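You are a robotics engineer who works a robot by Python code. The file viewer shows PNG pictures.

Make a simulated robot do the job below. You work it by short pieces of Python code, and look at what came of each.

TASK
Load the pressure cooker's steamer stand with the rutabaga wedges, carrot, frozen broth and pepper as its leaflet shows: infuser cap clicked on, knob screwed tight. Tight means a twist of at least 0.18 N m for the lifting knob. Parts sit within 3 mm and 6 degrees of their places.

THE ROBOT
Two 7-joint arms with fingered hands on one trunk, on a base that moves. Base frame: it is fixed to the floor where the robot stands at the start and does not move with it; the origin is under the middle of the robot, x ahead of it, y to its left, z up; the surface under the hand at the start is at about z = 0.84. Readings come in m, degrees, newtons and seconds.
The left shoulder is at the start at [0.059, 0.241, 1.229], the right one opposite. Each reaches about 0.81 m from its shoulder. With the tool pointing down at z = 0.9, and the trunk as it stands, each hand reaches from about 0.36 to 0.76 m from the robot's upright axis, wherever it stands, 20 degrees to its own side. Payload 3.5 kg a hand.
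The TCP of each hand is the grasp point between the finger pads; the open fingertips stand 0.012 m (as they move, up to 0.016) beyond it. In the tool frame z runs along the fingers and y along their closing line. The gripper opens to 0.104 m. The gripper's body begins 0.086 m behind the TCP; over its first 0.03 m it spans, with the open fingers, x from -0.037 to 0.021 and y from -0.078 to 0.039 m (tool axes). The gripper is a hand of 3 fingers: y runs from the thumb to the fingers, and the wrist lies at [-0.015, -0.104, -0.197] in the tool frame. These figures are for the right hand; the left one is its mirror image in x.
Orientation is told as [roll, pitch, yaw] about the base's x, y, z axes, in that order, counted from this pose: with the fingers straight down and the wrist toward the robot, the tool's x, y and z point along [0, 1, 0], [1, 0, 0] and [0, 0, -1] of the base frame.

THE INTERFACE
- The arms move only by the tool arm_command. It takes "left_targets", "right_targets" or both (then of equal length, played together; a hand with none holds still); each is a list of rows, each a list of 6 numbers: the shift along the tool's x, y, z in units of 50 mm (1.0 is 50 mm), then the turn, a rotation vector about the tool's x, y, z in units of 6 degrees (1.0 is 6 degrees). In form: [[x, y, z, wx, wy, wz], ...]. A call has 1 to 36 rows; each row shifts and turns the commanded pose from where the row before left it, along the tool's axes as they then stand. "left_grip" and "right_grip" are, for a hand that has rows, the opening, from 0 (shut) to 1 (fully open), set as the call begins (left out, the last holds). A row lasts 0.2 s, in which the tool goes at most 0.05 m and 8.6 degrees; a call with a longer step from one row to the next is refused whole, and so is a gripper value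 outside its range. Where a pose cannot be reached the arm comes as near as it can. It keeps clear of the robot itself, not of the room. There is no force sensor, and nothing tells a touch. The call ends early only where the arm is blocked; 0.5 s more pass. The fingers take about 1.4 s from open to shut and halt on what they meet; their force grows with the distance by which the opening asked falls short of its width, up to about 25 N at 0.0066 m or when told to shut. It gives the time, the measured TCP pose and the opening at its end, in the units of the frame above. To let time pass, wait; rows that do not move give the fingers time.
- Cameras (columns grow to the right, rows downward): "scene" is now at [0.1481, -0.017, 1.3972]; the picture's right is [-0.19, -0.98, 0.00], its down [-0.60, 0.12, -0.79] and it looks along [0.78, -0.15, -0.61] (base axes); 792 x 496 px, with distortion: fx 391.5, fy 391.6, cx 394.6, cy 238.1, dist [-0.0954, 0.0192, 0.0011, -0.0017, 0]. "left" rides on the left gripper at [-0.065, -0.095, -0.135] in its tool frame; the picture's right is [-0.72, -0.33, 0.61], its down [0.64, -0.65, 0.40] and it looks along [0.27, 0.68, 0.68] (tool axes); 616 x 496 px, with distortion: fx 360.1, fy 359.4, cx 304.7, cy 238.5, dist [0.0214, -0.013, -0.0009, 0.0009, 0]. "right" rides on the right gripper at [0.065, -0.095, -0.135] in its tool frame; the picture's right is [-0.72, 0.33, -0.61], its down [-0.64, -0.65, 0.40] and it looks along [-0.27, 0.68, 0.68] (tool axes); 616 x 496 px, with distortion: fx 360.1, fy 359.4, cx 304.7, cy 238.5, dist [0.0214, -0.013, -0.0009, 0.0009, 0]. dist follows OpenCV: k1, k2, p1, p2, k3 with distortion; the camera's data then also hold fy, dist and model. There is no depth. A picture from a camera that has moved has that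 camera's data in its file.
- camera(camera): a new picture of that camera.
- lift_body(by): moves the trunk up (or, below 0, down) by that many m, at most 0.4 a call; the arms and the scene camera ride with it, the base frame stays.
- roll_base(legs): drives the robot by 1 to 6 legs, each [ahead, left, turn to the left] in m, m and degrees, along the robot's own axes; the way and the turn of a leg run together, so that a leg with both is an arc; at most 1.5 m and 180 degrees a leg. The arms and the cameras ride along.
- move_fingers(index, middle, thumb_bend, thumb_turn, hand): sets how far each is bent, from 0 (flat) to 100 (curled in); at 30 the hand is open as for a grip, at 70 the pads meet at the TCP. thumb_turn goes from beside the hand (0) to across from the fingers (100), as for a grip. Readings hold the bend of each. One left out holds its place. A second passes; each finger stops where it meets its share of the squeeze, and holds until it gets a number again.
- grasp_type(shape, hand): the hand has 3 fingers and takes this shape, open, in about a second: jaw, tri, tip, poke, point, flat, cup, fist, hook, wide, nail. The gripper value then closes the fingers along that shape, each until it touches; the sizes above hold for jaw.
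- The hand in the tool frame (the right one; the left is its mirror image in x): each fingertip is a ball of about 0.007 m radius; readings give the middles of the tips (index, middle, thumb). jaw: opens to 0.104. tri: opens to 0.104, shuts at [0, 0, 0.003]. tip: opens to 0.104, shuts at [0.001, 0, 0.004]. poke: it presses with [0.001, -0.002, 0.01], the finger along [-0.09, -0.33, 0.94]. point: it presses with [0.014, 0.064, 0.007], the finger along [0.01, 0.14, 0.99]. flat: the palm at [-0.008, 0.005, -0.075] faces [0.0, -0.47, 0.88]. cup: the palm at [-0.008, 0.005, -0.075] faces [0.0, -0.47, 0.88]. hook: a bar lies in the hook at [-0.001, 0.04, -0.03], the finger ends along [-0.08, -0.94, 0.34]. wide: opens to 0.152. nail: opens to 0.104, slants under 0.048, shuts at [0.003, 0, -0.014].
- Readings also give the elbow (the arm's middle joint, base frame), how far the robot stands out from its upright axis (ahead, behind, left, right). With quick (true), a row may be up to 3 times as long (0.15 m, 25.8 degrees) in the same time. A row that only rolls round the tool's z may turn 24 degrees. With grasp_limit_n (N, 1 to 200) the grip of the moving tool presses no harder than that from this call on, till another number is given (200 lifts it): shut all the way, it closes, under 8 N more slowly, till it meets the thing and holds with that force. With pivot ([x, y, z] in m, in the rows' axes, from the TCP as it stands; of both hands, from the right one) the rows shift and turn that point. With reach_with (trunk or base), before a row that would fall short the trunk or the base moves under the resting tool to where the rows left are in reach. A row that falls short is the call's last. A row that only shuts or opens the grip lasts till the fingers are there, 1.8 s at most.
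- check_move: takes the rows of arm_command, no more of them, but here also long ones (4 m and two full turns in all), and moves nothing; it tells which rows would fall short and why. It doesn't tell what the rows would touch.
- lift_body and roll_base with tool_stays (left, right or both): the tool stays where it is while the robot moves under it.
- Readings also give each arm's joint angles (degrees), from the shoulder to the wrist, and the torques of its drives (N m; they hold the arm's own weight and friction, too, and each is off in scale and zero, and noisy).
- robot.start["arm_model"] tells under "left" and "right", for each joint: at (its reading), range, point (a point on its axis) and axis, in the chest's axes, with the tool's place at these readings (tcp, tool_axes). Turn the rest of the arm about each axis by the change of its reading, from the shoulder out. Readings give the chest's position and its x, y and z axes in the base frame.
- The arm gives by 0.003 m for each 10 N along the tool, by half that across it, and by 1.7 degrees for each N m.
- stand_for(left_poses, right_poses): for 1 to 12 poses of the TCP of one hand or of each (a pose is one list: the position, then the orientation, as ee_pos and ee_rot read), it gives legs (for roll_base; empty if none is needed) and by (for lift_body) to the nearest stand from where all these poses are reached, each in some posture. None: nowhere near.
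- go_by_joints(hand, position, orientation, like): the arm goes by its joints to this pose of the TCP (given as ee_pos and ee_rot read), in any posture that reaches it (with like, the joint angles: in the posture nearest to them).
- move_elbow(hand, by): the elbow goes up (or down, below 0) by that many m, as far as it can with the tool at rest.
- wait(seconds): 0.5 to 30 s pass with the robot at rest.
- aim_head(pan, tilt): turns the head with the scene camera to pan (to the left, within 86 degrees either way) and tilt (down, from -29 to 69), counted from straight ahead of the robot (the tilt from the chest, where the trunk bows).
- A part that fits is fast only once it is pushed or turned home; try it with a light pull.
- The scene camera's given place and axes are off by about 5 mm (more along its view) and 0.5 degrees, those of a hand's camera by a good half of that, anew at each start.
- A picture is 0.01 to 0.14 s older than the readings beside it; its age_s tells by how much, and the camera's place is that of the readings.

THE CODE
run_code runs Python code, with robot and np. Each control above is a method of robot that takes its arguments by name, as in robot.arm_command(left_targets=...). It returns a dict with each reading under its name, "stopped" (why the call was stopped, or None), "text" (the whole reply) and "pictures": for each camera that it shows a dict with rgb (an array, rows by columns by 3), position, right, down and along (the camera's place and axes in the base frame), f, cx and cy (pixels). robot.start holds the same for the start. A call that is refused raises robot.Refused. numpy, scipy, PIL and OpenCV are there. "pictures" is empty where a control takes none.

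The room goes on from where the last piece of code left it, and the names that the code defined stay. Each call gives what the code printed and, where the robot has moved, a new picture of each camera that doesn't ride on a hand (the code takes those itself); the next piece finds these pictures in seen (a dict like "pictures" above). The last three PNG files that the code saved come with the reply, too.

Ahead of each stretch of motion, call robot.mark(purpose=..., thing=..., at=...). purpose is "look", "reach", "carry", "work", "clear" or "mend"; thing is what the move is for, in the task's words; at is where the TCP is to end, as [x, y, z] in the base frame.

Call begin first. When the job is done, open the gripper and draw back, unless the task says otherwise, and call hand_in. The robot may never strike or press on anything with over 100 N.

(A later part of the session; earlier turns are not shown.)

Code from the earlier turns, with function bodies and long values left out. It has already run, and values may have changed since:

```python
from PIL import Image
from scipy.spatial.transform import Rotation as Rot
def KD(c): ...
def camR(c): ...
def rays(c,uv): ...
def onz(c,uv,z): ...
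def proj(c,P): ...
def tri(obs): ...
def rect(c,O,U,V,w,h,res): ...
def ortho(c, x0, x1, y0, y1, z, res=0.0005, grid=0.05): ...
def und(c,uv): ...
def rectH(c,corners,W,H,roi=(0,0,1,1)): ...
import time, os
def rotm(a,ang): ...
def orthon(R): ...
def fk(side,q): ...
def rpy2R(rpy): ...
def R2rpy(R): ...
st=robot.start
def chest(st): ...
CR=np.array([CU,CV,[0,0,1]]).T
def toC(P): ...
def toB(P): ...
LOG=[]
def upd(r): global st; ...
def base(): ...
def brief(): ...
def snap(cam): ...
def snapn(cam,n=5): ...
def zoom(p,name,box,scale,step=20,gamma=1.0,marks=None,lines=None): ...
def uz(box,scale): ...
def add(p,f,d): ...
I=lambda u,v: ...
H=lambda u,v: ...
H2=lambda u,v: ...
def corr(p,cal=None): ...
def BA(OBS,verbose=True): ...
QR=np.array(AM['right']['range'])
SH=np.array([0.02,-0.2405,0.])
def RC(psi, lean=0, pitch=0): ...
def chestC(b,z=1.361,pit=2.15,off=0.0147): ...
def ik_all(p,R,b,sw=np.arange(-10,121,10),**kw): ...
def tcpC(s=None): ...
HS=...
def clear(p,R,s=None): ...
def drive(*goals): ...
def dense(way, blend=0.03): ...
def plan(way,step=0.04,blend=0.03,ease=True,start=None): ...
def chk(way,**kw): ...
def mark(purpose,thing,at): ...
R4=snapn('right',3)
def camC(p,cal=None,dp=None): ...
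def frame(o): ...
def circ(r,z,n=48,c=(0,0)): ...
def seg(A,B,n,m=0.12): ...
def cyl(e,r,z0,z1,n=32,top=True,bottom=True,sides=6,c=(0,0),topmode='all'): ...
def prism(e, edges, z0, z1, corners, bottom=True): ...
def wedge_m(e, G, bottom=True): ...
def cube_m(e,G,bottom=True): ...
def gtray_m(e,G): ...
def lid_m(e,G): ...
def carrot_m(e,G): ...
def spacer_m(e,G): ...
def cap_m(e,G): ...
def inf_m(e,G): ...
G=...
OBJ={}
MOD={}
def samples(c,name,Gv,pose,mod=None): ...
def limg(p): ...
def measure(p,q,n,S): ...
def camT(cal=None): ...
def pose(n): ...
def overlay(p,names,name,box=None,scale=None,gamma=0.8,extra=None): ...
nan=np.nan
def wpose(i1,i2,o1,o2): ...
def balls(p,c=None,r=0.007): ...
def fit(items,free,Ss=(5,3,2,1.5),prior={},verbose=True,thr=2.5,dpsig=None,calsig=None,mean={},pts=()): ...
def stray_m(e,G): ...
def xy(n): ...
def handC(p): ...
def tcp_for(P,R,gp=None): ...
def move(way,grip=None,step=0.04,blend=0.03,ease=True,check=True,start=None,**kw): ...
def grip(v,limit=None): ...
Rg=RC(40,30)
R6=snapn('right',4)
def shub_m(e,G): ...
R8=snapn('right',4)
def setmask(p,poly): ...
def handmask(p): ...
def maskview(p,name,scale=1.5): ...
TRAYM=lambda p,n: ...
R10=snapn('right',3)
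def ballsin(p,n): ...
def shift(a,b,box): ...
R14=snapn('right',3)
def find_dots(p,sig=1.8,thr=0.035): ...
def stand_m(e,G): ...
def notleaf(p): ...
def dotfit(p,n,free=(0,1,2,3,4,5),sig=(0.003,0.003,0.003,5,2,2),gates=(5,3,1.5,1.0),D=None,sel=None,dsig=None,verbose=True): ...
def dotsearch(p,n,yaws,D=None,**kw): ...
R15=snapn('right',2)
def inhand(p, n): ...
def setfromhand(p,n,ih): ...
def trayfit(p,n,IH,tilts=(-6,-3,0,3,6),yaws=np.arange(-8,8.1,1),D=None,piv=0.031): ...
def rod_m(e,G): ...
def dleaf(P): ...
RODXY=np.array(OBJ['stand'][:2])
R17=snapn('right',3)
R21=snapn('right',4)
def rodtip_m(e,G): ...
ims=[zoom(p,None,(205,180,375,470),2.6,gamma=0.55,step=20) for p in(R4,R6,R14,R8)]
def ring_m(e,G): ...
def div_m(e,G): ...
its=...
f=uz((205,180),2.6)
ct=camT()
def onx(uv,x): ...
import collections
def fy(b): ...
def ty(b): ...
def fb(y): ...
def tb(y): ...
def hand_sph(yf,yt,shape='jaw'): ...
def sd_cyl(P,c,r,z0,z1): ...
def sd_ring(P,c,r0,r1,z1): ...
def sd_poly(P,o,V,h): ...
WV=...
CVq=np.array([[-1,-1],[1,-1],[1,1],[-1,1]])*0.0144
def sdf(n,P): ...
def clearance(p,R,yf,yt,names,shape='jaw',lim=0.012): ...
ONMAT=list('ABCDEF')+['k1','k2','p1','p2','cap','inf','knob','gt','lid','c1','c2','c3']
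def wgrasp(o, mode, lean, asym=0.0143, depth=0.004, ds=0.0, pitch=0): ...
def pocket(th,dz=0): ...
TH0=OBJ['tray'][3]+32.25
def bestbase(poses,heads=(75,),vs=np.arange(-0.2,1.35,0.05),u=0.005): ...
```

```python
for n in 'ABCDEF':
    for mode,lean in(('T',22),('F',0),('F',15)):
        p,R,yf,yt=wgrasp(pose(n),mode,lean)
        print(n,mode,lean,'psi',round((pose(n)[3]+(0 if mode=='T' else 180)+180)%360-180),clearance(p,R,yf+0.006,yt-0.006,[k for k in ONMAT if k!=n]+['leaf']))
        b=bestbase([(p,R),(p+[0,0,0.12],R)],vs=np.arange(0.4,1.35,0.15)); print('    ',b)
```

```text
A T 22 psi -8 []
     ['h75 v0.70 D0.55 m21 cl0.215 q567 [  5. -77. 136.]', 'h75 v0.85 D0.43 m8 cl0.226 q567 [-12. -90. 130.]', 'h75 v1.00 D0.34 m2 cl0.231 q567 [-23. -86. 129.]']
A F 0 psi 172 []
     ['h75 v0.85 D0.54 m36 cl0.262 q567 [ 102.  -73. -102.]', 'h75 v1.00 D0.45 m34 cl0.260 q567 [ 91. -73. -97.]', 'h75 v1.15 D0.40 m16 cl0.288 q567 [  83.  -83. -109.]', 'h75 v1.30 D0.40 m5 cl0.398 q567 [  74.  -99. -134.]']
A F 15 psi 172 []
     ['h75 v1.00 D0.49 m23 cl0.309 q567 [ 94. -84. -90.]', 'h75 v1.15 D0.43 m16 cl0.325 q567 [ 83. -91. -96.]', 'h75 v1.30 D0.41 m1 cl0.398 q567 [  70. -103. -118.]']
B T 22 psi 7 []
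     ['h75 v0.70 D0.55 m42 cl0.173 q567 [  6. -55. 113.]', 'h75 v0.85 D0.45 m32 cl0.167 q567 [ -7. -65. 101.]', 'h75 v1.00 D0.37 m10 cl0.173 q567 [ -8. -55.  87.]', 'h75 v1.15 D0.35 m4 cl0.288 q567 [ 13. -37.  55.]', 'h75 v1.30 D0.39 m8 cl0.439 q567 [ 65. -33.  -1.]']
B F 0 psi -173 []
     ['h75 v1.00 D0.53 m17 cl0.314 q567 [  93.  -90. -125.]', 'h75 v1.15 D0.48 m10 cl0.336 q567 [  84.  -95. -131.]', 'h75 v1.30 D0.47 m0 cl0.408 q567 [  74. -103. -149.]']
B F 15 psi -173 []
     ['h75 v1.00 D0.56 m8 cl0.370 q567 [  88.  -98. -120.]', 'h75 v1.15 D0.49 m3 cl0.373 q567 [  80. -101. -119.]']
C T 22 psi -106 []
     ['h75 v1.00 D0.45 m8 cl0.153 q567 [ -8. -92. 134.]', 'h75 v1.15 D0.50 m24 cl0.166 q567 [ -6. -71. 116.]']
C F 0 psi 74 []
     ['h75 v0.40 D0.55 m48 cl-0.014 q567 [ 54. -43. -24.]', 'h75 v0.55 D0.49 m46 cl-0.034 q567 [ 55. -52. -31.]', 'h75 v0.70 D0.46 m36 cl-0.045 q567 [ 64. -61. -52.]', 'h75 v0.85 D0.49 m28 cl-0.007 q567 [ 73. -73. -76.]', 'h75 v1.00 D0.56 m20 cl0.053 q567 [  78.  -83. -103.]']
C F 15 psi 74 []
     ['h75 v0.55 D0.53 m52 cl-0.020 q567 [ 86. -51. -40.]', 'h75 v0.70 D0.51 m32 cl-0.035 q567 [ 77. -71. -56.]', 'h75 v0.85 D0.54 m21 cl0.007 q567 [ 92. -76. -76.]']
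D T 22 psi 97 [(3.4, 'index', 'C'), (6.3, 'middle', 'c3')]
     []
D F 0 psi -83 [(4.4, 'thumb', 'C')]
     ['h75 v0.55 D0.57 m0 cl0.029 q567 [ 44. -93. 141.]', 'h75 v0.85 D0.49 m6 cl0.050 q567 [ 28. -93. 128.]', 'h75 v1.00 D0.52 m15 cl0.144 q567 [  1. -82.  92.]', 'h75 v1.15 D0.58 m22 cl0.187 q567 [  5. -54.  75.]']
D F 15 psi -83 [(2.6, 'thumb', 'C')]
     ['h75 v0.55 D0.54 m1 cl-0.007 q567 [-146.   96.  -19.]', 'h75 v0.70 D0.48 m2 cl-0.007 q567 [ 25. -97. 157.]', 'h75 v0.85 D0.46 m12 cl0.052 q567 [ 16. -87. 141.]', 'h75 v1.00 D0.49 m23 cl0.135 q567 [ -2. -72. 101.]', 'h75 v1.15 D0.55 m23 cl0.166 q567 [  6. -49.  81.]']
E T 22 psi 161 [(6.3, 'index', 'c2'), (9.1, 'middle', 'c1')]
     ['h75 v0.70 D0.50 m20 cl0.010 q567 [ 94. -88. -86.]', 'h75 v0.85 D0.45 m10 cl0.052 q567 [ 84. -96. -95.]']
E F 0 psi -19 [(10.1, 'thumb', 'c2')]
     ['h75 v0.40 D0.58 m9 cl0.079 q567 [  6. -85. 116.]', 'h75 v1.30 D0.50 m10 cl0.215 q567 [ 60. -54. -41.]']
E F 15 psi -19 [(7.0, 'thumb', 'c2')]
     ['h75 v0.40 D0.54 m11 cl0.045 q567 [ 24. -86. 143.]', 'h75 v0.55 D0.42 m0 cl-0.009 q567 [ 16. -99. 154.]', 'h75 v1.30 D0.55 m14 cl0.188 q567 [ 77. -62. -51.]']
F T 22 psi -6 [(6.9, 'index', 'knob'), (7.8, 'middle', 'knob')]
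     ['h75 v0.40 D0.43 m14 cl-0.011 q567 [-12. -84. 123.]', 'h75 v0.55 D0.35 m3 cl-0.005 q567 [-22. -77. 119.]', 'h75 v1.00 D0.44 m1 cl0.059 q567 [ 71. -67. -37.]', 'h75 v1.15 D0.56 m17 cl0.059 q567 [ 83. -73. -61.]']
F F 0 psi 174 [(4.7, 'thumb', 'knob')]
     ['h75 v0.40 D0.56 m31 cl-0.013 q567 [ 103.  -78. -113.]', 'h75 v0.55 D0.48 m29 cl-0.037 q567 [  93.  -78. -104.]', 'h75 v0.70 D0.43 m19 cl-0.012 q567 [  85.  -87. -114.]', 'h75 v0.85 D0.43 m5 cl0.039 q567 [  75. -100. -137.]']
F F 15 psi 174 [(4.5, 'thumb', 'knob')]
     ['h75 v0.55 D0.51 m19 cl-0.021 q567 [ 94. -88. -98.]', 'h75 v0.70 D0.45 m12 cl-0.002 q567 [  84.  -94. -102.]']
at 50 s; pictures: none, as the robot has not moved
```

```python
def swivel(l):
    cp,cR=chest(l); p,R_,pts,_=fk('right',l['right_joint angles']); n=pts[5]-SH; n/=np.linalg.norm(n); e=pts[3]-SH; e-=n*(e@n)
    dn=np.array([0,0,-1.]); dn-=n*(dn@n); dn/=np.linalg.norm(dn); out=np.cross(dn,n)
    if out@np.array([n[1],-n[0],0])<0: out=-out
    return np.degrees(np.arctan2(e@out,e@dn))
print([(l['time'],int(swivel(l))) for l in LOG])
def evalbase(poses,b,sws=(55,70,85),z=1.361):
    Ds=[];ms=[];cl=[]
    for p,R in poses:
        so=[s for s in ik_all(p,R,b,sw=sws,z=z) if s['q'][5]<0]
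        if not so: return None
        Ds.append(so[0]['D']); ms.append(max(s['m'] for s in so)); cl.append(min(clear(p,R,s)[0] for s in so if s['s']>=min(70,max(x['s'] for x in so))))
    return max(Ds),min(ms),min(cl)
def search(poses,vs,us=(0.015,-0.07,-0.15),hs=(45,60,75,90),top=3,z=1.361):
    out=[]
    for u in us:
        for h in hs:
            for v in vs:
                e=evalbase(poses,[u,v,h],z=z)
                if e: out.append((min((0.58-e[0])/0.03,1.3,e[1]/20,e[2]/0.04)+0.2*min(e[1]/40,1)+0.2*min(e[2]/0.08,1)-0.002*abs(h-75)-0.3*abs(u-0.015),u,round(v,2),h,round(e[0],3),int(e[1]),float(e[2])))
    return ['%.2f u%.3f v%.2f h%d D%.3f m%d cl%.3f'%o for o in sorted(out,reverse=True)[:top]]
t0=time.time()
for i,mode,lean in((-1,'T',22),(0,'T',22),(0,'T',-28),(1,'T',-28),(2,'T',-28),(3,'F',20),(4,'F',0),(4,'F',-15)):
    th=TH0+60*i; p,R,yf,yt=wgrasp(pocket(th,0.006),mode,lean)
    print(round(th),mode,lean,clearance(p,R,yf+0.003,yt-0.003,['hub','rod','rim','ring','leaf'],lim=0.008),'down',min(clear(p+[0,0,z],R)[0] for z in np.arange(0,0.2,0.02)))
    print('    ',search([(p,R),(p+[0,0,0.16],R)],np.arange(-0.2,0.25,0.05),us=(0.015,),hs=(60,75,90),top=2))
print(time.time()-t0)
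```

```text
[(3.6, 53), (7.1, 53), (8.4, 53), (9.8, 53), (12.2, 53), (13.4, 53), (15.8, 108), (17.9, 96), (19.6, 96), (20.9, 101), (21.8, 101), (23.4, 103), (24.5, 101), (25.0, 101), (26.3, 101), (27.8, 101), (28.9, 102), (30.9, 102), (34.4, 68), (39.5, 68), (42.1, 90), (44.3, 91), (46.0, 84), (47.9, 69), (49.5, 69)]
-11 T 22 [(0.5, 'thumb', 'hub'), (2.4, 'middle', 'rim'), (6.6, 'thumb', 'rod')] down 0.049
     ['1.63 u0.015 v-0.05 h75 D0.514 m45 cl0.052', '1.60 u0.015 v-0.00 h75 D0.492 m44 cl0.051']
49 T 22 [(0.5, 'thumb', 'hub'), (2.4, 'middle', 'rim'), (6.6, 'thumb', 'rod')] down 0.1
     ['1.70 u0.015 v0.10 h75 D0.537 m48 cl0.083', '1.67 u0.015 v0.15 h75 D0.531 m39 cl0.070']
49 T -28 [(0.9, 'index', 'rim'), (1.1, 'thumb', 'hub'), (3.6, 'body', 'leaf')] down 0.0
     ['0.04 u0.015 v0.05 h75 D0.496 m42 cl-0.006', '0.04 u0.015 v-0.00 h75 D0.523 m42 cl-0.006']
109 T -28 [(0.9, 'index', 'rim'), (1.1, 'thumb', 'hub')] down 0.022
     ['1.05 u0.015 v-0.00 h75 D0.490 m43 cl0.031', '1.05 u0.015 v-0.05 h75 D0.514 m51 cl0.031']
169 T -28 [(0.9, 'index', 'rim'), (1.1, 'thumb', 'hub')] down 0.002
     ['0.21 u0.015 v-0.00 h75 D0.540 m31 cl0.002', '0.21 u0.015 v0.05 h75 D0.524 m31 cl0.002']
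229 F 20 [(2.4, 'index', 'hub'), (4.4, 'middle', 'hub'), (7.0, 'thumb', 'rim')] down 0.035
     ['1.55 u0.015 v-0.10 h75 D0.486 m42 cl0.049', '1.55 u0.015 v-0.15 h75 D0.507 m49 cl0.049']
289 F 0 [(3.1, 'index', 'hub'), (4.6, 'middle', 'hub'), (7.7, 'thumb', 'rim')] down 0.128
     ['1.63 u0.015 v0.10 h75 D0.540 m26 cl0.128', '1.57 u0.015 v0.05 h75 D0.544 m32 cl0.128']
289 F -15 [(3.1, 'index', 'hub'), (3.7, 'middle', 'hub'), (5.6, 'thumb', 'rim')] down 0.118
     ['1.70 u0.015 v-0.00 h75 D0.509 m43 cl0.118', '1.70 u0.015 v-0.05 h75 D0.521 m46 cl0.118']
0.7369298934936523
at 50 s; pictures: none, as the robot has not moved
```

```python
for n,mode,lean in(('A','T',22),('A','F',0),('A','F',20),('B','T',22),('C','F',0),('C','F',20),('D','T',-28),('E','T',-28),('E','F',20),('E','F',0),('F','T',22),('F','F',0),('F','T',-28)):
    p,R,yf,yt=wgrasp(pose(n),mode,lean)
    print(n,mode,lean,'psi',round((pose(n)[3]+(0 if mode=='T' else 180)+180)%360-180),clearance(p,R,yf+0.006,yt-0.006,[k for k in ONMAT if k!=n]+['leaf']))
    print('    ',search([(p,R),(p+[0,0,0.12],R)],np.arange(0.5,1.3,0.1),hs=(30,45,60,75,90)))
```

```text
A T 22 psi -8 []
     ['1.62 u-0.150 v0.80 h75 D0.509 m34 cl0.240', '1.61 u-0.150 v0.90 h75 D0.447 m32 cl0.235', '1.61 u-0.150 v0.70 h90 D0.535 m37 cl0.247']
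A F 0 psi 172 []
     ['1.70 u0.015 v0.90 h75 D0.505 m44 cl0.269', '1.67 u0.015 v1.00 h75 D0.448 m34 cl0.265', '1.67 u0.015 v1.00 h60 D0.490 m42 cl0.267']
A F 20 psi 172 [(11.8, 'thumb', 'B')]
     ['1.64 u0.015 v1.00 h75 D0.501 m28 cl0.331', '1.63 u0.015 v1.10 h75 D0.451 m26 cl0.329', '1.61 u0.015 v0.90 h90 D0.523 m28 cl0.332']
B T 22 psi 7 []
     ['1.69 u0.015 v0.80 h75 D0.475 m37 cl0.182', '1.67 u-0.070 v0.80 h75 D0.510 m49 cl0.184', '1.67 u0.015 v0.80 h60 D0.524 m42 cl0.182']
C F 0 psi 74 []
     ['1.01 u0.015 v1.00 h75 D0.549 m16 cl0.050', '0.94 u0.015 v1.00 h60 D0.529 m24 cl0.031', '0.88 u0.015 v0.90 h90 D0.530 m14 cl0.037']
C F 20 psi 74 []
     ['0.69 u0.015 v0.90 h75 D0.566 m19 cl0.044', '0.56 u0.015 v0.80 h90 D0.553 m18 cl0.018', '0.46 u0.015 v0.90 h60 D0.556 m25 cl0.013']
D T -28 psi 97 [(-1.3, 'index', 'C'), (6.8, 'middle', 'C')]
     ['0.32 u0.015 v0.90 h90 D0.572 m13 cl0.012', '0.20 u0.015 v1.00 h60 D0.568 m23 cl0.004', '-0.25 u0.015 v1.00 h45 D0.561 m34 cl-0.013']
E T -28 psi 161 [(-3.9, 'index', 'c2')]
     ['1.33 u-0.070 v0.90 h30 D0.530 m23 cl0.049', '1.32 u-0.150 v0.80 h60 D0.533 m23 cl0.051', '1.30 u0.015 v1.00 h30 D0.468 m23 cl0.049']
E F 20 psi -19 [(5.5, 'thumb', 'c2')]
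     ['1.59 u-0.150 v0.50 h75 D0.501 m27 cl0.108', '1.58 u-0.150 v0.60 h75 D0.441 m26 cl0.104', '1.56 u-0.150 v0.60 h60 D0.484 m28 cl0.117']
E F 0 psi -19 [(10.1, 'thumb', 'c2')]
     ['1.56 u-0.150 v1.20 h30 D0.463 m39 cl0.215', '1.53 u-0.150 v1.00 h30 D0.444 m33 cl0.212', '1.53 u-0.150 v1.10 h30 D0.443 m33 cl0.215']
F T 22 psi -6 [(6.9, 'index', 'knob'), (7.8, 'middle', 'knob')]
     ['1.57 u-0.150 v0.50 h60 D0.476 m41 cl0.059', '1.55 u-0.150 v0.50 h75 D0.437 m29 cl0.059', '1.54 u-0.150 v0.60 h45 D0.472 m40 cl0.059']
F F 0 psi 174 [(4.7, 'thumb', 'knob')]
     ['0.95 u-0.150 v0.70 h75 D0.548 m16 cl0.048', '0.94 u-0.150 v0.60 h90 D0.555 m17 cl0.045', '0.79 u-0.150 v0.80 h60 D0.558 m12 cl0.065']
F T -28 psi -6 [(6.4, 'middle', 'knob'), (8.6, 'index', 'knob')]
     ['1.56 u-0.150 v1.20 h30 D0.497 m46 cl0.145', '1.56 u-0.150 v1.10 h30 D0.472 m39 cl0.145', '1.55 u-0.150 v1.10 h45 D0.450 m32 cl0.145']
at 50 s; pictures: none, as the robot has not moved
```

```python
def rel(p,R,b_from,b_to):   # pose that, carried by the base from b_from to b_to, ends at (p,R)
    Rz=rotm([0,0,1],np.radians(b_from[2]-b_to[2])); return np.r_[b_from[:2],0]+Rz@(np.array(p)-np.r_[b_to[:2],0]),Rz@R
def armspheres():
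    cp,cR=chest(st); p,R_,pts,_=fk('right',st['right_joint angles']); pts=toC(pts@cR.T+cp); p,R_=tcpC(); t=np.linspace(0,1,7)[:,None]
    P=np.r_[[p+R_@np.array(c) for c,r in HS],[p+[0,0,-0.01]],pts[5]*(1-t)+pts[3]*t,pts[3]*(1-t)+pts[1]*t]
    return P,np.r_[[r for c,r in HS],[0.045],[0.055]*6,[0.07]*8]
def armclear():
    P,r=armspheres(); return round(float((dleaf(P)-r).min()),3),round(float((0.905-P[:,0]-r).min()),3)
def godrive(g,lim=0.02):
    b=base(); P,r=armspheres(); g=np.array(g,float); m=[9,9,9]
    for t in np.linspace(0,1,60):
        bb=b*(1-t)+g*t; Q=np.r_[bb[:2],0]+(P-np.r_[b[:2],0])@rotm([0,0,1],np.radians(bb[2]-b[2])).T
        m=np.minimum(m,[(dleaf(Q)-r).min(),(0.905-Q[:,0]-r).min(),(sd_cyl(Q,RODXY,0.02,0,1.011)-r).min()])
    print('sweep clearance leaf, wall, rod',m.round(3)); assert m.min()>lim
    drive(g); print('base',base().round(3))
RODXY=np.array([0.6555,0.2445]); ZTOP=1.0108
pB,RB,yf,yt=wgrasp(pose('B'),'T',22); gB=[0.0,0.80,75]
pt,Rt=rel([pB[0],pB[1],1.18],RB,base(),gB); p,R_=handC(R21); print(pt)
way=[(p+[0.008,-0.008,0.15],R_),(np.array([0.60,0.27,1.17]),RC(22,25)),(pt,Rt)]
chk(way)
move(way,step=0.045,blend=0.05); print(armclear(),swivel(st))
mark("reach","rutabaga wedge",pB)
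upd(robot.grasp_type(shape='jaw',hand='right'))
godrive(gB)
```

```text
[0.5115 0.3585 1.18  ]
clear 0.078 0.169 every row is in reach
right fingertips at the last pose, as now bent (base frame): [[0.64, 0.151, 1.175], [0.596, 0.134, 1.219], [0.571, 0.167, 1.176]]
rows 11 err mm [-4.1  1.  -3.6] (reading [-3.4  2.6 -2.2] ) deg [-0.59 -0.04 -0.01] gap 0.0579 elbow [0.511 0.024 1.464] q [-47.5, 125.1, 36.7, 111.4, 59.7, -69.1, 136.6]
(0.017, 0.324) 117.84861216182703
sweep clearance leaf, wall, rod [0.018 0.323 0.185]
Traceback (most recent call last):
  File "code46", line 25, in <module>
    godrive(gB)
    ~~~~~~~^^^^
  File "code46", line 15, in godrive
    print('sweep clearance leaf, wall, rod',m.round(3)); assert m.min()>lim
                                                                ^^^^^^^^^^^
AssertionError
at 53 s; pictures: scene
```

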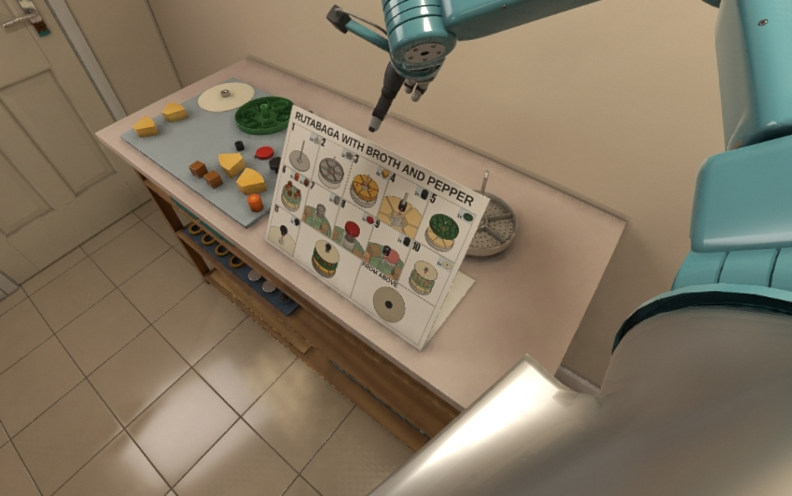

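```python
godrive(gB,lim=0.01)
def fingers(yf,yt):
    upd(robot.move_fingers(index=round(fb(yf),1),middle=round(fb(yf),1),thumb_bend=round(tb(yt),1),hand='right')); print('bend',st['right_bend'],'tips',st['right_fingertips'])
fingers(yf+0.008,yt-0.008)
move([(pB+[0,0,0.05],RB)],step=0.045); print(armclear(),swivel(st))
R22=snapn('right',3)
def locate(p,n,z=True,Ss=(6,4,2.5,1.5),mod=None,verbose=True,sel=None):
    o=pose(n); OBJ[n]=list(o)
    fit([(p,n,mod or MOD[n],sel)],[(n,0),(n,1)]+([(n,2)] if z else [])+([(n,3)] if MOD[n] in(wedge_m,cube_m) else []),Ss=Ss,prior={(n,2):0.001},verbose=verbose)
OBJ['w']=list(pose('B')); MOD['w']=wedge_m; locate(R22,'w'); print(pose('B'))
overlay(R22,['w','A','lid'],'a.png',box=(0,100,616,496),scale=2.2);
```

```text
sweep clearance leaf, wall, rod [0.018 0.323 0.185]
base [ 0.018  0.792 73.3  ]
bend [37.0, 51.0, 33.0, 97.0] tips [[0.0068, 0.0459, 0.006], [-0.0112, 0.0315, 0.0037], [0.0, -0.057, 0.0023]]
rows 7 err mm [10.2 -9.  85.6] (reading [11.6 -9.3 85.1] ) deg [-0.13  0.22 -0.61] gap 0.0906 elbow [0.482 0.946 1.427] q [-65.8, 146.6, 18.6, 101.9, 43.7, -49.3, 171.5]
['right hand out of reach, approached as far as the arm can: row 5 (row 5: joint 1, 2, 7 at its end (1 is at the shoulder); short by 0.027 m and 0.0 degrees)']
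(0.309, 0.314) 147.14659275462714
w0=496.76(0.22) w1=1195.05(1.25) w2=850.63(0.74) w3=6.15(1.12)
  n,med 31:w:22:0.10
[0.4986 1.1948 0.8515 6.8732]
at 61 s; pictures: scene, a.png
```

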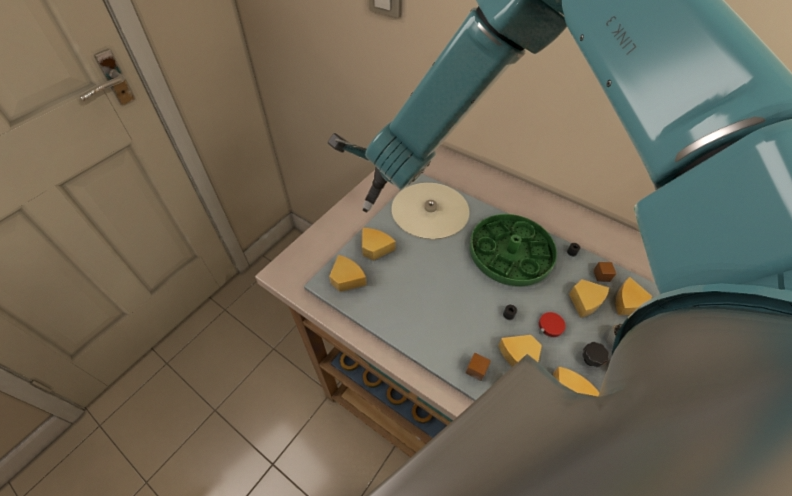

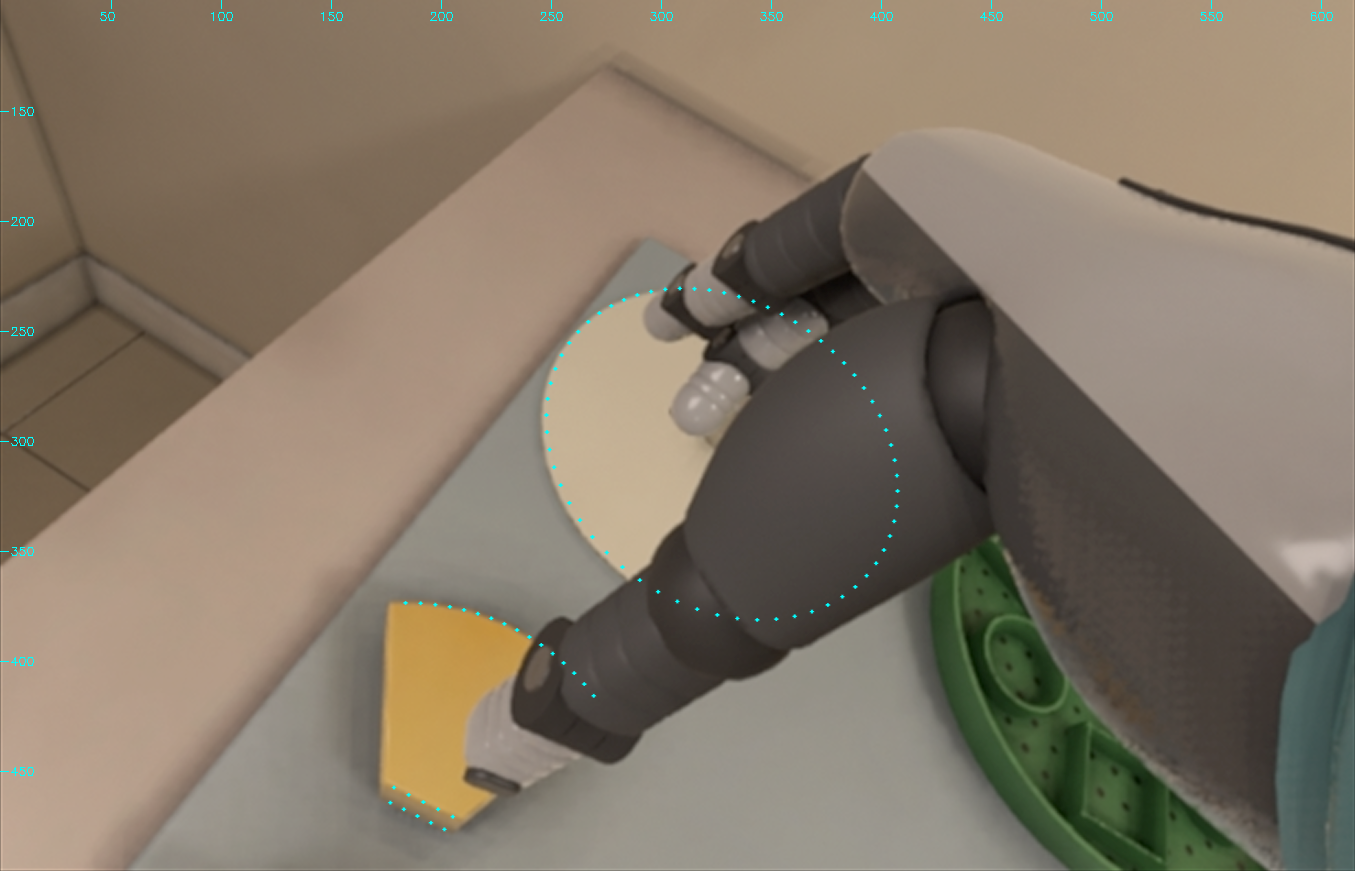

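```python
for l in LOG[-5:]: print(l['time'],l['right_shape'],l['right_bend'],l['right_fingertips'],l['right_finger_gap'])
print(fb(yf+0.008),tb(yt-0.008))
b=base(); p,R_=tcpC()
for pp in(p,pB+[0,0,0.05],pB):
    print(pp)
    for s in ik_all(pp,RB,b,sw=np.arange(30,150,15)): print('  ',s['s'],s['q'].round(0),int(s['m']),s['elb'].round(3))
print(chk([(pB+[0,0,0.05],RB)]))
```

```text
52.2 tip [48.0, 93.0, 47.0, 100.0] [[0.0003, 0.0353, 0.0045], [-0.0093, -0.0026, -0.0468], [0.0009, -0.0365, 0.0029]] 0.0579
53.1 jaw [31.0, 35.0, 30.0, 97.0] [[0.0055, 0.0575, 0.0028], [-0.0104, 0.0529, 0.0039], [-0.0005, -0.0593, 0.002]] 0.1006
57.9 jaw [30.0, 30.0, 32.0, 97.0] [[0.0055, 0.0575, 0.0028], [-0.011, 0.0583, 0.0036], [-0.0002, -0.06, 0.0022]] 0.1016
59.1 fingers [37.0, 51.0, 33.0, 97.0] [[0.0068, 0.0459, 0.006], [-0.0112, 0.0315, 0.0037], [0.0, -0.057, 0.0023]] 0.0887
60.7 fingers [36.0, 54.0, 33.0, 97.0] [[0.0069, 0.0477, 0.0059], [-0.0106, 0.0275, 0.0049], [0.0, -0.057, 0.0023]] 0.0906
54.258823529411764 32.85407725321888
[0.5245 1.1867 1.0127]
   30 [ 19.  26. -10. 102.  -4. -86.  83.] 28 [0.41  0.821 1.106]
   45 [ 22.  37. -22. 102.   4. -86.  96.] 29 [0.455 0.813 1.136]
   60 [ 30.  46. -37. 102.  12. -84. 107.] 30 [0.492 0.814 1.175]
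   75 [ 43.  54. -57. 102.  20. -81. 119.] 34 [0.519 0.823 1.221]
   75 [  43.   54.  -57.  102. -160.   81.  -61.] 3 [0.519 0.823 1.221]
   90 [ 61.  58. -82. 102.  26. -76. 130.] 38 [0.535 0.84  1.27 ]
   90 [  61.   58.  -82.  102. -154.   76.  -50.] 10 [0.535 0.84  1.27 ]
   105 [  82.   57. -110.  102.   32.  -70.  141.] 30 [0.539 0.863 1.318]
   105 [  82.   57. -110.  102. -148.   70.  -39.] 16 [0.539 0.863 1.318]
   120 [  98.   51. -133.  102.   37.  -63.  152.] 13 [0.53  0.891 1.363]
   120 [  98.   51. -133.  102. -143.   63.  -28.] 13 [0.53  0.891 1.363]
[0.5129 1.196  0.9276]
   30 [ 17.  22. -15.  89.  -9. -72.  90.] 42 [0.39  0.818 1.094]
   45 [ 21.  32. -27.  89.  -2. -73. 101.] 41 [0.431 0.817 1.118]
   60 [ 28.  40. -43.  89.   5. -73. 113.] 41 [0.466 0.824 1.15 ]
   75 [ 39.  46. -61.  89.  12. -72. 124.] 43 [0.492 0.839 1.186]
   90 [ 53.  49. -83.  89.  18. -69. 135.] 36 [0.509 0.86  1.225]
   90 [  53.   49.  -83.   89. -162.   69.  -45.] 2 [0.509 0.86  1.225]
   105 [  68.   49. -106.   89.   24.  -65.  146.] 25 [0.515 0.887 1.264]
   105 [  68.   49. -106.   89. -156.   65.  -34.] 8 [0.515 0.887 1.264]
   120 [  81.   44. -126.   89.   30.  -60.  157.] 14 [0.508 0.917 1.3  ]
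   120 [  81.   44. -126.   89. -150.   60.  -23.] 13 [0.508 0.917 1.3  ]
   135 [  91.   37. -144.   89.   34.  -54.  168.] 3 [0.491 0.948 1.331]
   135 [  91.   37. -144.   89. -146.   54.  -12.] 3 [0.491 0.948 1.331]
[0.5129 1.196  0.8776]
   30 [ 17.  20. -16.  79. -13. -63.  94.] 43 [0.38  0.821 1.09 ]
   45 [ 20.  29. -30.  79.  -6. -65. 105.] 50 [0.417 0.822 1.111]
   60 [ 27.  36. -45.  79.   1. -65. 116.] 49 [0.449 0.83  1.137]
   75 [ 37.  41. -63.  79.   8. -65. 127.] 45 [0.474 0.846 1.167]
   90 [ 48.  44. -83.  79.  14. -63. 137.] 34 [0.49  0.867 1.2  ]
   105 [  61.   44. -104.   79.   20.  -60.  148.] 23 [0.496 0.894 1.232]
   105 [  61.   44. -104.   79. -160.   60.  -32.] 4 [0.496 0.894 1.232]
   120 [  72.   40. -123.   79.   26.  -56.  159.] 13 [0.492 0.923 1.262]
   120 [  72.   40. -123.   79. -154.   56.  -21.] 9 [0.492 0.923 1.262]
   135 [  81.   34. -140.   79.   31.  -51.  170.] 2 [0.477 0.953 1.288]
   135 [  81.   34. -140.   79. -149.   51.  -10.] 6 [0.477 0.953 1.288]
clear 0.44 0.314 right hand would fall short: row 1, 2, 3, 4 (row 1: joint 1, 2, 7 at its end (1 is at the shoulder); short by 0.015 m and 0.0 degrees; another posture of the arm reaches the last pose; with reach_with the robot looks for a place from which the rows are in reach)
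right fingertips at the last pose, as now bent (base frame): [[0.95, 0.94, 0.927], [0.926, 0.927, 0.922], [0.846, 0.957, 0.928]]
None
at 61 s; pictures: scene
```

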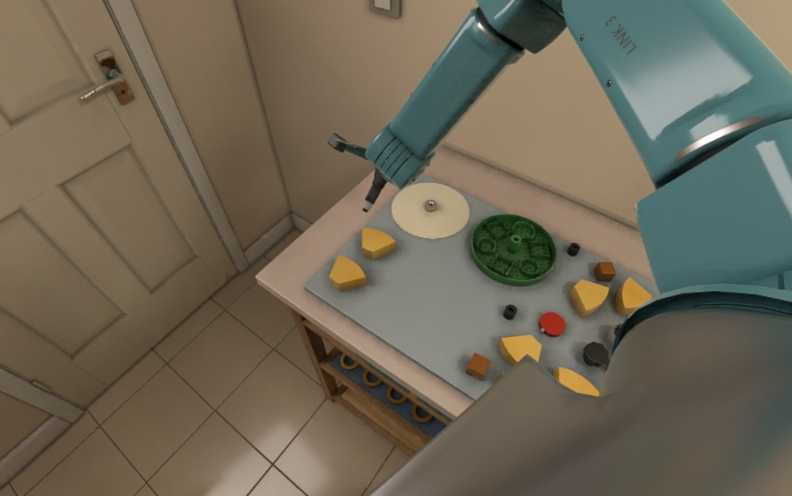

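```python
def jac(q):
    p,R_,pts,ax=fk('right',q); return p,R_,np.r_[np.cross(ax,p-pts).T,ax.T]
def simik(q0,poses,cp,cR,W=None,lam=1e-3,sub=3):
    q=np.array(q0,float); Q=[q.copy()]; Wi=np.eye(7) if W is None else np.diag(W); err=0
    for (p0,R0_),(p1,R1_) in zip(poses[:-1],poses[1:]):
        for t in np.arange(1,sub+1)/sub:
            pt=cR.T@(p0*(1-t)+p1*t-cp); Rt=cR.T@R0_@Rot.from_rotvec(Rot.from_matrix(R0_.T@R1_).as_rotvec()*t).as_matrix()
            for k in range(4):
                p,R_,J=jac(q); e=np.r_[pt-p,Rot.from_matrix(Rt@R_.T).as_rotvec()]
                if np.abs(e).max()<1e-4: break
                fr=np.ones(7)
                for _ in range(3):
                    Jw=J@(Wi*fr); dq=np.degrees((Wi*fr)@J.T@np.linalg.solve(Jw@J.T+lam**2*np.eye(6),e)); bad=((q+dq<QR[:,0])|(q+dq>QR[:,1]))&(fr>0)
                    if not bad.any(): break
                    fr[bad]=0
                q=np.clip(q+dq/max(1,np.abs(dq).max()/15),QR[:,0],QR[:,1])
            err=max(err,np.abs(e[:3]).max())
        Q.append(q.copy())
    return np.array(Q),err
def chestnow(l=None):
    cp,cR=chest(l or st); return toC(cp),CR.T@cR
L_={l['time']:l for l in LOG}
tests=[(13.4,15.8,[]),(15.8,17.9,[]),(30.9,34.4,[(np.array([0.464,0.997,0.97]),Rg)]),(39.5,42.1,[]),(42.1,47.9,[]),(49.5,52.2,way[:2]),(59.1,60.7,[])]
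for a,b_,wp in tests:
    la,lb=L_[a],L_[b_]; rows,poses=plan(wp+[tcpC(lb)],start=tcpC(la),step=0.03,blend=0.05); Q,e=simik(la['right_joint angles'],poses,*chestnow(la))
    print(a,np.array(la['right_joint angles']).round(0),'-> sim',Q[-1].round(0),'real',np.array(lb['right_joint angles']).round(0))
q0=np.array(st['right_joint angles']); s=[s for s in ik_all(pB+[0,0,0.11],RB,base(),sw=[65]) if s['q'][5]<0][0]; q1=s['q']; print(q1)
cp,cR=chestnow()
for t in np.linspace(0,1,9):
    p,R_,pts,_=fk('right',q0*(1-t)+q1*t); print((cp+cR@p).round(3),(cp+cR@pts[3]).round(3))
```

```text
13.4 [  65.   32.  -43.  124.   45. -115.   59.] -> sim [-34.  74.  -3. 121.  19. -26.  92.] real [-29.  81. -12. 121.   5. -24. 112.]
15.8 [-29.  81. -12. 121.   5. -24. 112.] -> sim [-14.  64. -28. 104.   4. -17.  98.] real [-14.  64. -27. 104.   5. -17.  97.]
30.9 [-24.  67. -19. 107.   4. -15.  99.] -> sim [-60.  56.  62.  85. 114. -55. -16.] real [-47.  52.  61.  85. 103. -63. -12.]
39.5 [-47.  52.  61.  85. 103. -63. -12.] -> sim [-19.  76.  10.  82.  98. -32.  18.] real [-21.  77.  10.  83.  98. -31.  18.]
42.1 [-21.  77.  10.  83.  98. -31.  18.] -> sim [  7.  52.  -6.  54.  99. -33. -14.] real [  6.  52.  -6.  54.  99. -33. -14.]
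49.5 [  6.  52.  -6.  54.  99. -33. -14.] -> sim [-49. 124.  39. 111.  59. -70. 136.] real [-48. 125.  37. 111.  60. -69. 137.]
59.1 [-47. 125.  37. 111.  60. -69. 136.] -> sim [-66. 146.  19. 102.  44. -50. 171.] real [-66. 147.  19. 102.  44. -49. 172.]
[ 34.0872  46.3812 -46.4646  98.0399  12.3334 -81.1217 113.8245]
[0.525 1.188 1.014] [0.482 0.947 1.427]
[0.651 1.146 1.085] [0.518 0.877 1.453]
[0.735 1.076 1.122] [0.542 0.805 1.452]
[0.777 1.008 1.117] [0.554 0.742 1.424]
[0.779 0.968 1.078] [0.556 0.701 1.373]
[0.747 0.971 1.023] [0.551 0.69  1.311]
[0.689 1.02  0.978] [0.539 0.71  1.25 ]
[0.609 1.1   0.961] [0.52  0.758 1.202]
[0.514 1.194 0.983] [0.493 0.825 1.177]
at 61 s; pictures: none, as the robot has not moved
```

```python
def gojoints(p,R,like):
    r=upd(robot.go_by_joints(hand='right',position=[float(x) for x in toB(p)],orientation=[float(x) for x in R2rpy(CR@R)],like=[float(x) for x in like])); brief(); print(swivel(st))
mark("mend","rutabaga wedge",pB+[0,0,0.09])
s=[s for s in ik_all(pB+[0,0,0.09],RB,base(),sw=[60]) if s['q'][5]<0][0]
try: gojoints(pB+[0,0,0.09],RB,s['q'])
except robot.Refused as e: print('refused',e)
print(st['right_bend'],st['right_fingertips'])
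```

```text
t 64.5 base [ 0.0182  0.7919 73.3   ] R tcp(C) [0.5127 1.1962 0.9673] rot [22.0, 0.0, -13.9] gap 0.091 bend [36.0, 54.0, 33.0, 97.0]
  q [28.2, 40.5, -38.1, 94.7, 6.6, -79.6, 108.2] tau [8.18, 3.58, 3.96, 2.72, -0.77, 0.06, 0.07] elbow [0.471 0.824 1.155] chest [0.0224 0.8033 1.3604]
56.6636071129701
[36.0, 54.0, 33.0, 97.0] [[0.0069, 0.0477, 0.0059], [-0.0106, 0.0275, 0.0049], [0.0, -0.057, 0.0023]]
at 65 s; pictures: scene
```

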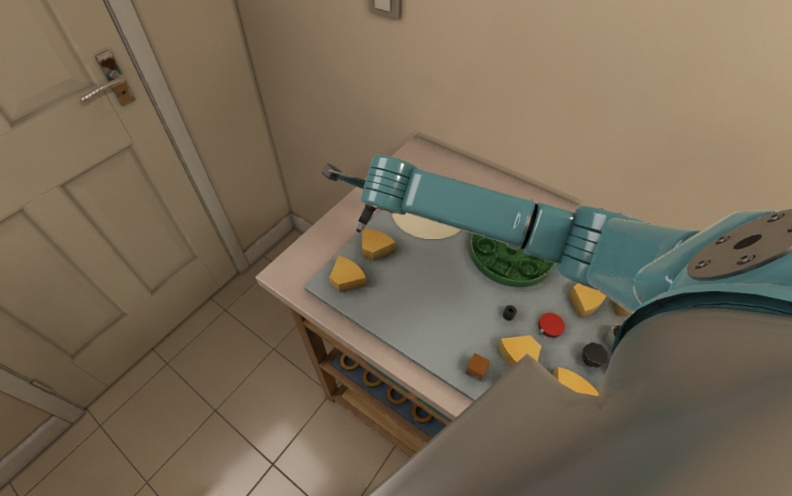

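```python
mark("reach","rutabaga wedge",pB)
upd(robot.move_fingers(index=54,hand='right')); print(st['right_bend'],st['right_fingertips']); print([l for l in st['text'].split('\n') if not l.startswith(('time','left_','trunk','robot x','stands','chest','head'))])
R23=snapn('right',3)
OBJ['w']=list(pose('B')); locate(R23,'w'); print(pose('B'))
overlay(R23,['w','lid'],'a.png',box=(100,150,500,496),scale=3);
```

```text
[40.0, 54.0, 33.0, 97.0] [[0.0057, 0.0433, 0.0056], [-0.0106, 0.0275, 0.0049], [0.0, -0.057, 0.0023]]
['right_ee_pos: [0.8991, 0.9407, 0.9673]', 'right_ee_rot: [22.0, 0.2, -13.9]', 'right_finger_gap: 0.0856', 'right_shape: fingers', 'right_bend: [40.0, 54.0, 33.0, 97.0]', 'right_fingertips: [[0.0057, 0.0433, 0.0056], [-0.0106, 0.0275, 0.0049], [0.0, -0.057, 0.0023]]', 'right_joint angles: [28.2, 40.5, -38.0, 94.8, 6.6, -79.6, 108.3]', 'right_joint torques: [8.42, 4.38, 3.79, 2.61, -0.64, 0.09, 0.05]', 'right_elbow: [0.7267, 0.6065, 1.1524]']
w0=496.70(0.35) w1=1193.42(2.05) w2=851.55(0.97) w3=6.35(2.22)
  n,med 32:w:14:0.09
[0.4986 1.1948 0.8515 6.8732]
at 66 s; pictures: scene, a.png
```

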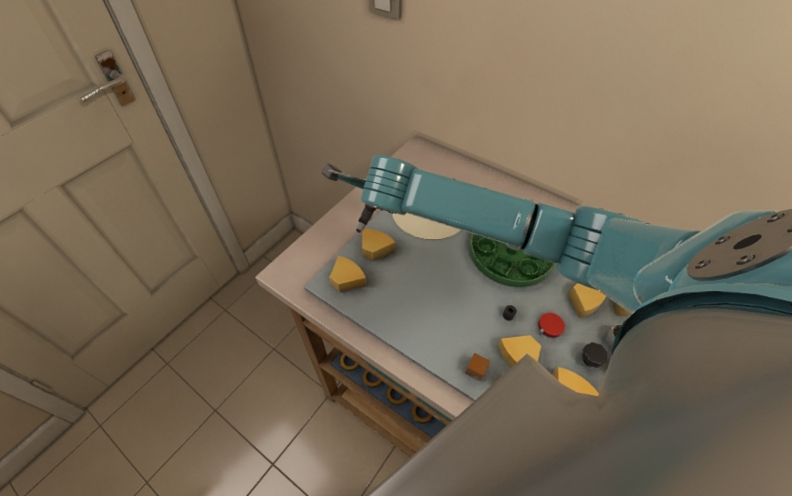

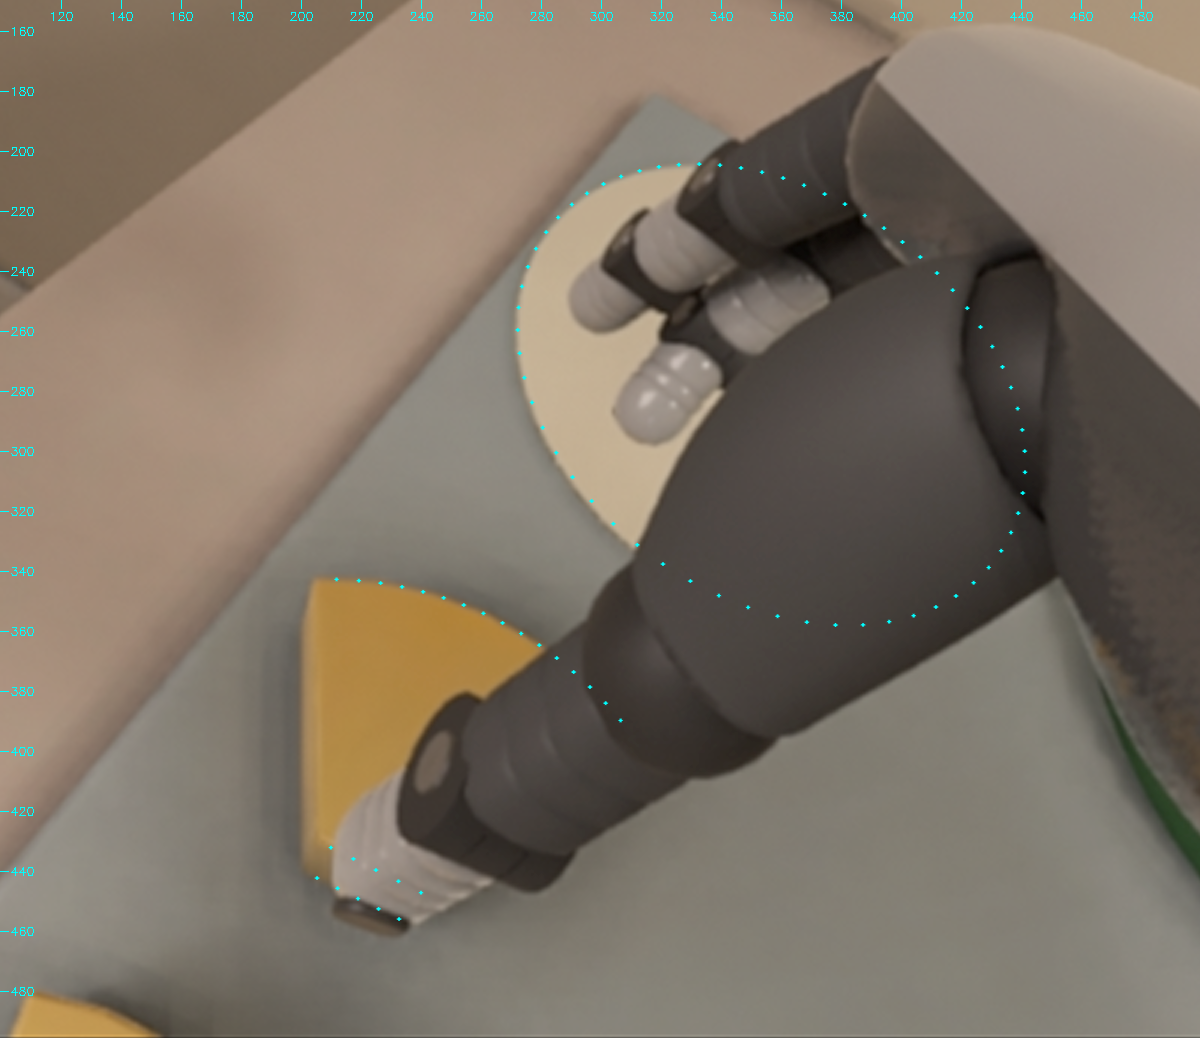

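```python
def simmove(way,step=0.04,blend=0.03,start=None,q0=None,ch=None,verbose=True):
    rows,poses=plan(way,step,blend,start=start); cp,cR=ch or chestnow(); Q,e=simik(st['right_joint angles'] if q0 is None else q0,poses,cp,cR,sub=2)
    m=np.minimum(Q-QR[:,0],QR[:,1]-Q); cl=[]
    for q,(p,R) in zip(Q,poses):
        pts=fk('right',q)[2]@cR.T+cp; cl.append(clear(p,R,dict(wr=pts[5],elb=pts[3],sh=pts[1])))
    cl=np.array(cl); out=dict(q=Q[-1],Q=Q,err=e,m=m.min(),j=int(m.min(0).argmin())+1,leaf=cl[:,0].min(),wall=cl[:,1].min(),q2=Q[:,1].max(),dq=np.abs(np.diff(Q,axis=0)).max(),elb=pts[3],poses=poses)
    if verbose: print('sim q',Q[-1].round(0),'err %.4f margin %d (j%d) leaf %.3f wall %.3f q2max %d dq %d elb'%(e,out['m'],out['j'],out['leaf'],out['wall'],out['q2'],out['dq']),pts[3].round(2))
    return out
simmove([(pB,RB)])
move([(pB+[0,0,0.04],RB)],grip=0.39,step=0.02,grasp_limit_n=200); print(st['right_shape'],st['right_bend'],st['right_fingertips'])
upd(robot.move_fingers(thumb_bend=34,hand='right')); print(st['right_shape'],st['right_bend'],st['right_fingertips'])
R24=snapn('right',3)
def prism(e,edges,z0,z1,corners,bottom=True):
    out=[]
    for P2,T2 in edges:
        n=len(P2); T=np.c_[T2,np.zeros(n)]; N=np.c_[T2[:,1],-T2[:,0],np.zeros(n)]
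        P=np.c_[P2,np.full(n,z1)]; f=((e-P)*N).sum(1)/np.linalg.norm(e-P,axis=1)
        out.append((P,T,(f<0.01)|(f>0.1)))
        if bottom: out.append((np.c_[P2,np.full(n,z0)],T,f>0.01))
    for i,c in enumerate(corners):
        Ta=edges[i-1][1][-1]; Tb=edges[i][1][0]; d=(e[:2]-c)/np.linalg.norm(e-np.r_[c,z1])
        fa=d@[Ta[1],-Ta[0]]; fb=d@[Tb[1],-Tb[0]]
        P,T=seg(np.r_[c,z0],np.r_[c,z1],4,0.2); out.append((P,T,np.full(4,(max(fa,fb)>0.12) and (min(fa,fb)<0 or min(fa,fb)>0.12))))
    return out
def yellowsel(p):
    rgb=p['rgb'].astype(float); m=((rgb[...,0]-rgb[...,2])/(rgb[...,0]+10)>0.45)&(rgb[...,1]/(rgb[...,0]+1)>0.6); return m
OBJ['w']=list(pose('B')); locate(R24,'w'); print(pose('B'))
overlay(R24,['w','lid'],'a.png',box=(100,150,500,496),scale=3); maskview(R24,'b.png');
```

```text
sim q [ 26.  34. -42.  78.  -1. -65. 113.] err 0.0000 margin 35 (j6) leaf 0.163 wall 0.326 q2max 40 dq 5 elb [0.44 0.83 1.13]
rows 4 err mm [0.3 1.2 0.8] (reading [-0.2  2.8 -0.2] ) deg [-0.09  0.06  0.23] gap 0.0386 elbow [0.457 0.826 1.14 ] q [26.4, 37.0, -39.4, 85.9, 2.6, -71.3, 109.7]
jaw [56.0, 56.0, 56.0, 100.0] [[0.0056, 0.026, 0.0029], [-0.0115, 0.0255, 0.004], [0.0002, -0.0256, 0.0025]]
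fingers [54.0, 54.0, 34.0, 100.0] [[0.0056, 0.0274, 0.0043], [-0.0112, 0.0277, 0.0026], [-0.0053, -0.0536, 0.0032]]
w0=498.04(0.34) w1=1193.45(0.19) w2=851.71(0.68) w3=6.71(0.37)
  n,med 33:w:33:0.18
[0.4986 1.1948 0.8515 6.8732]
at 68 s; pictures: scene, a.png, b.png
```

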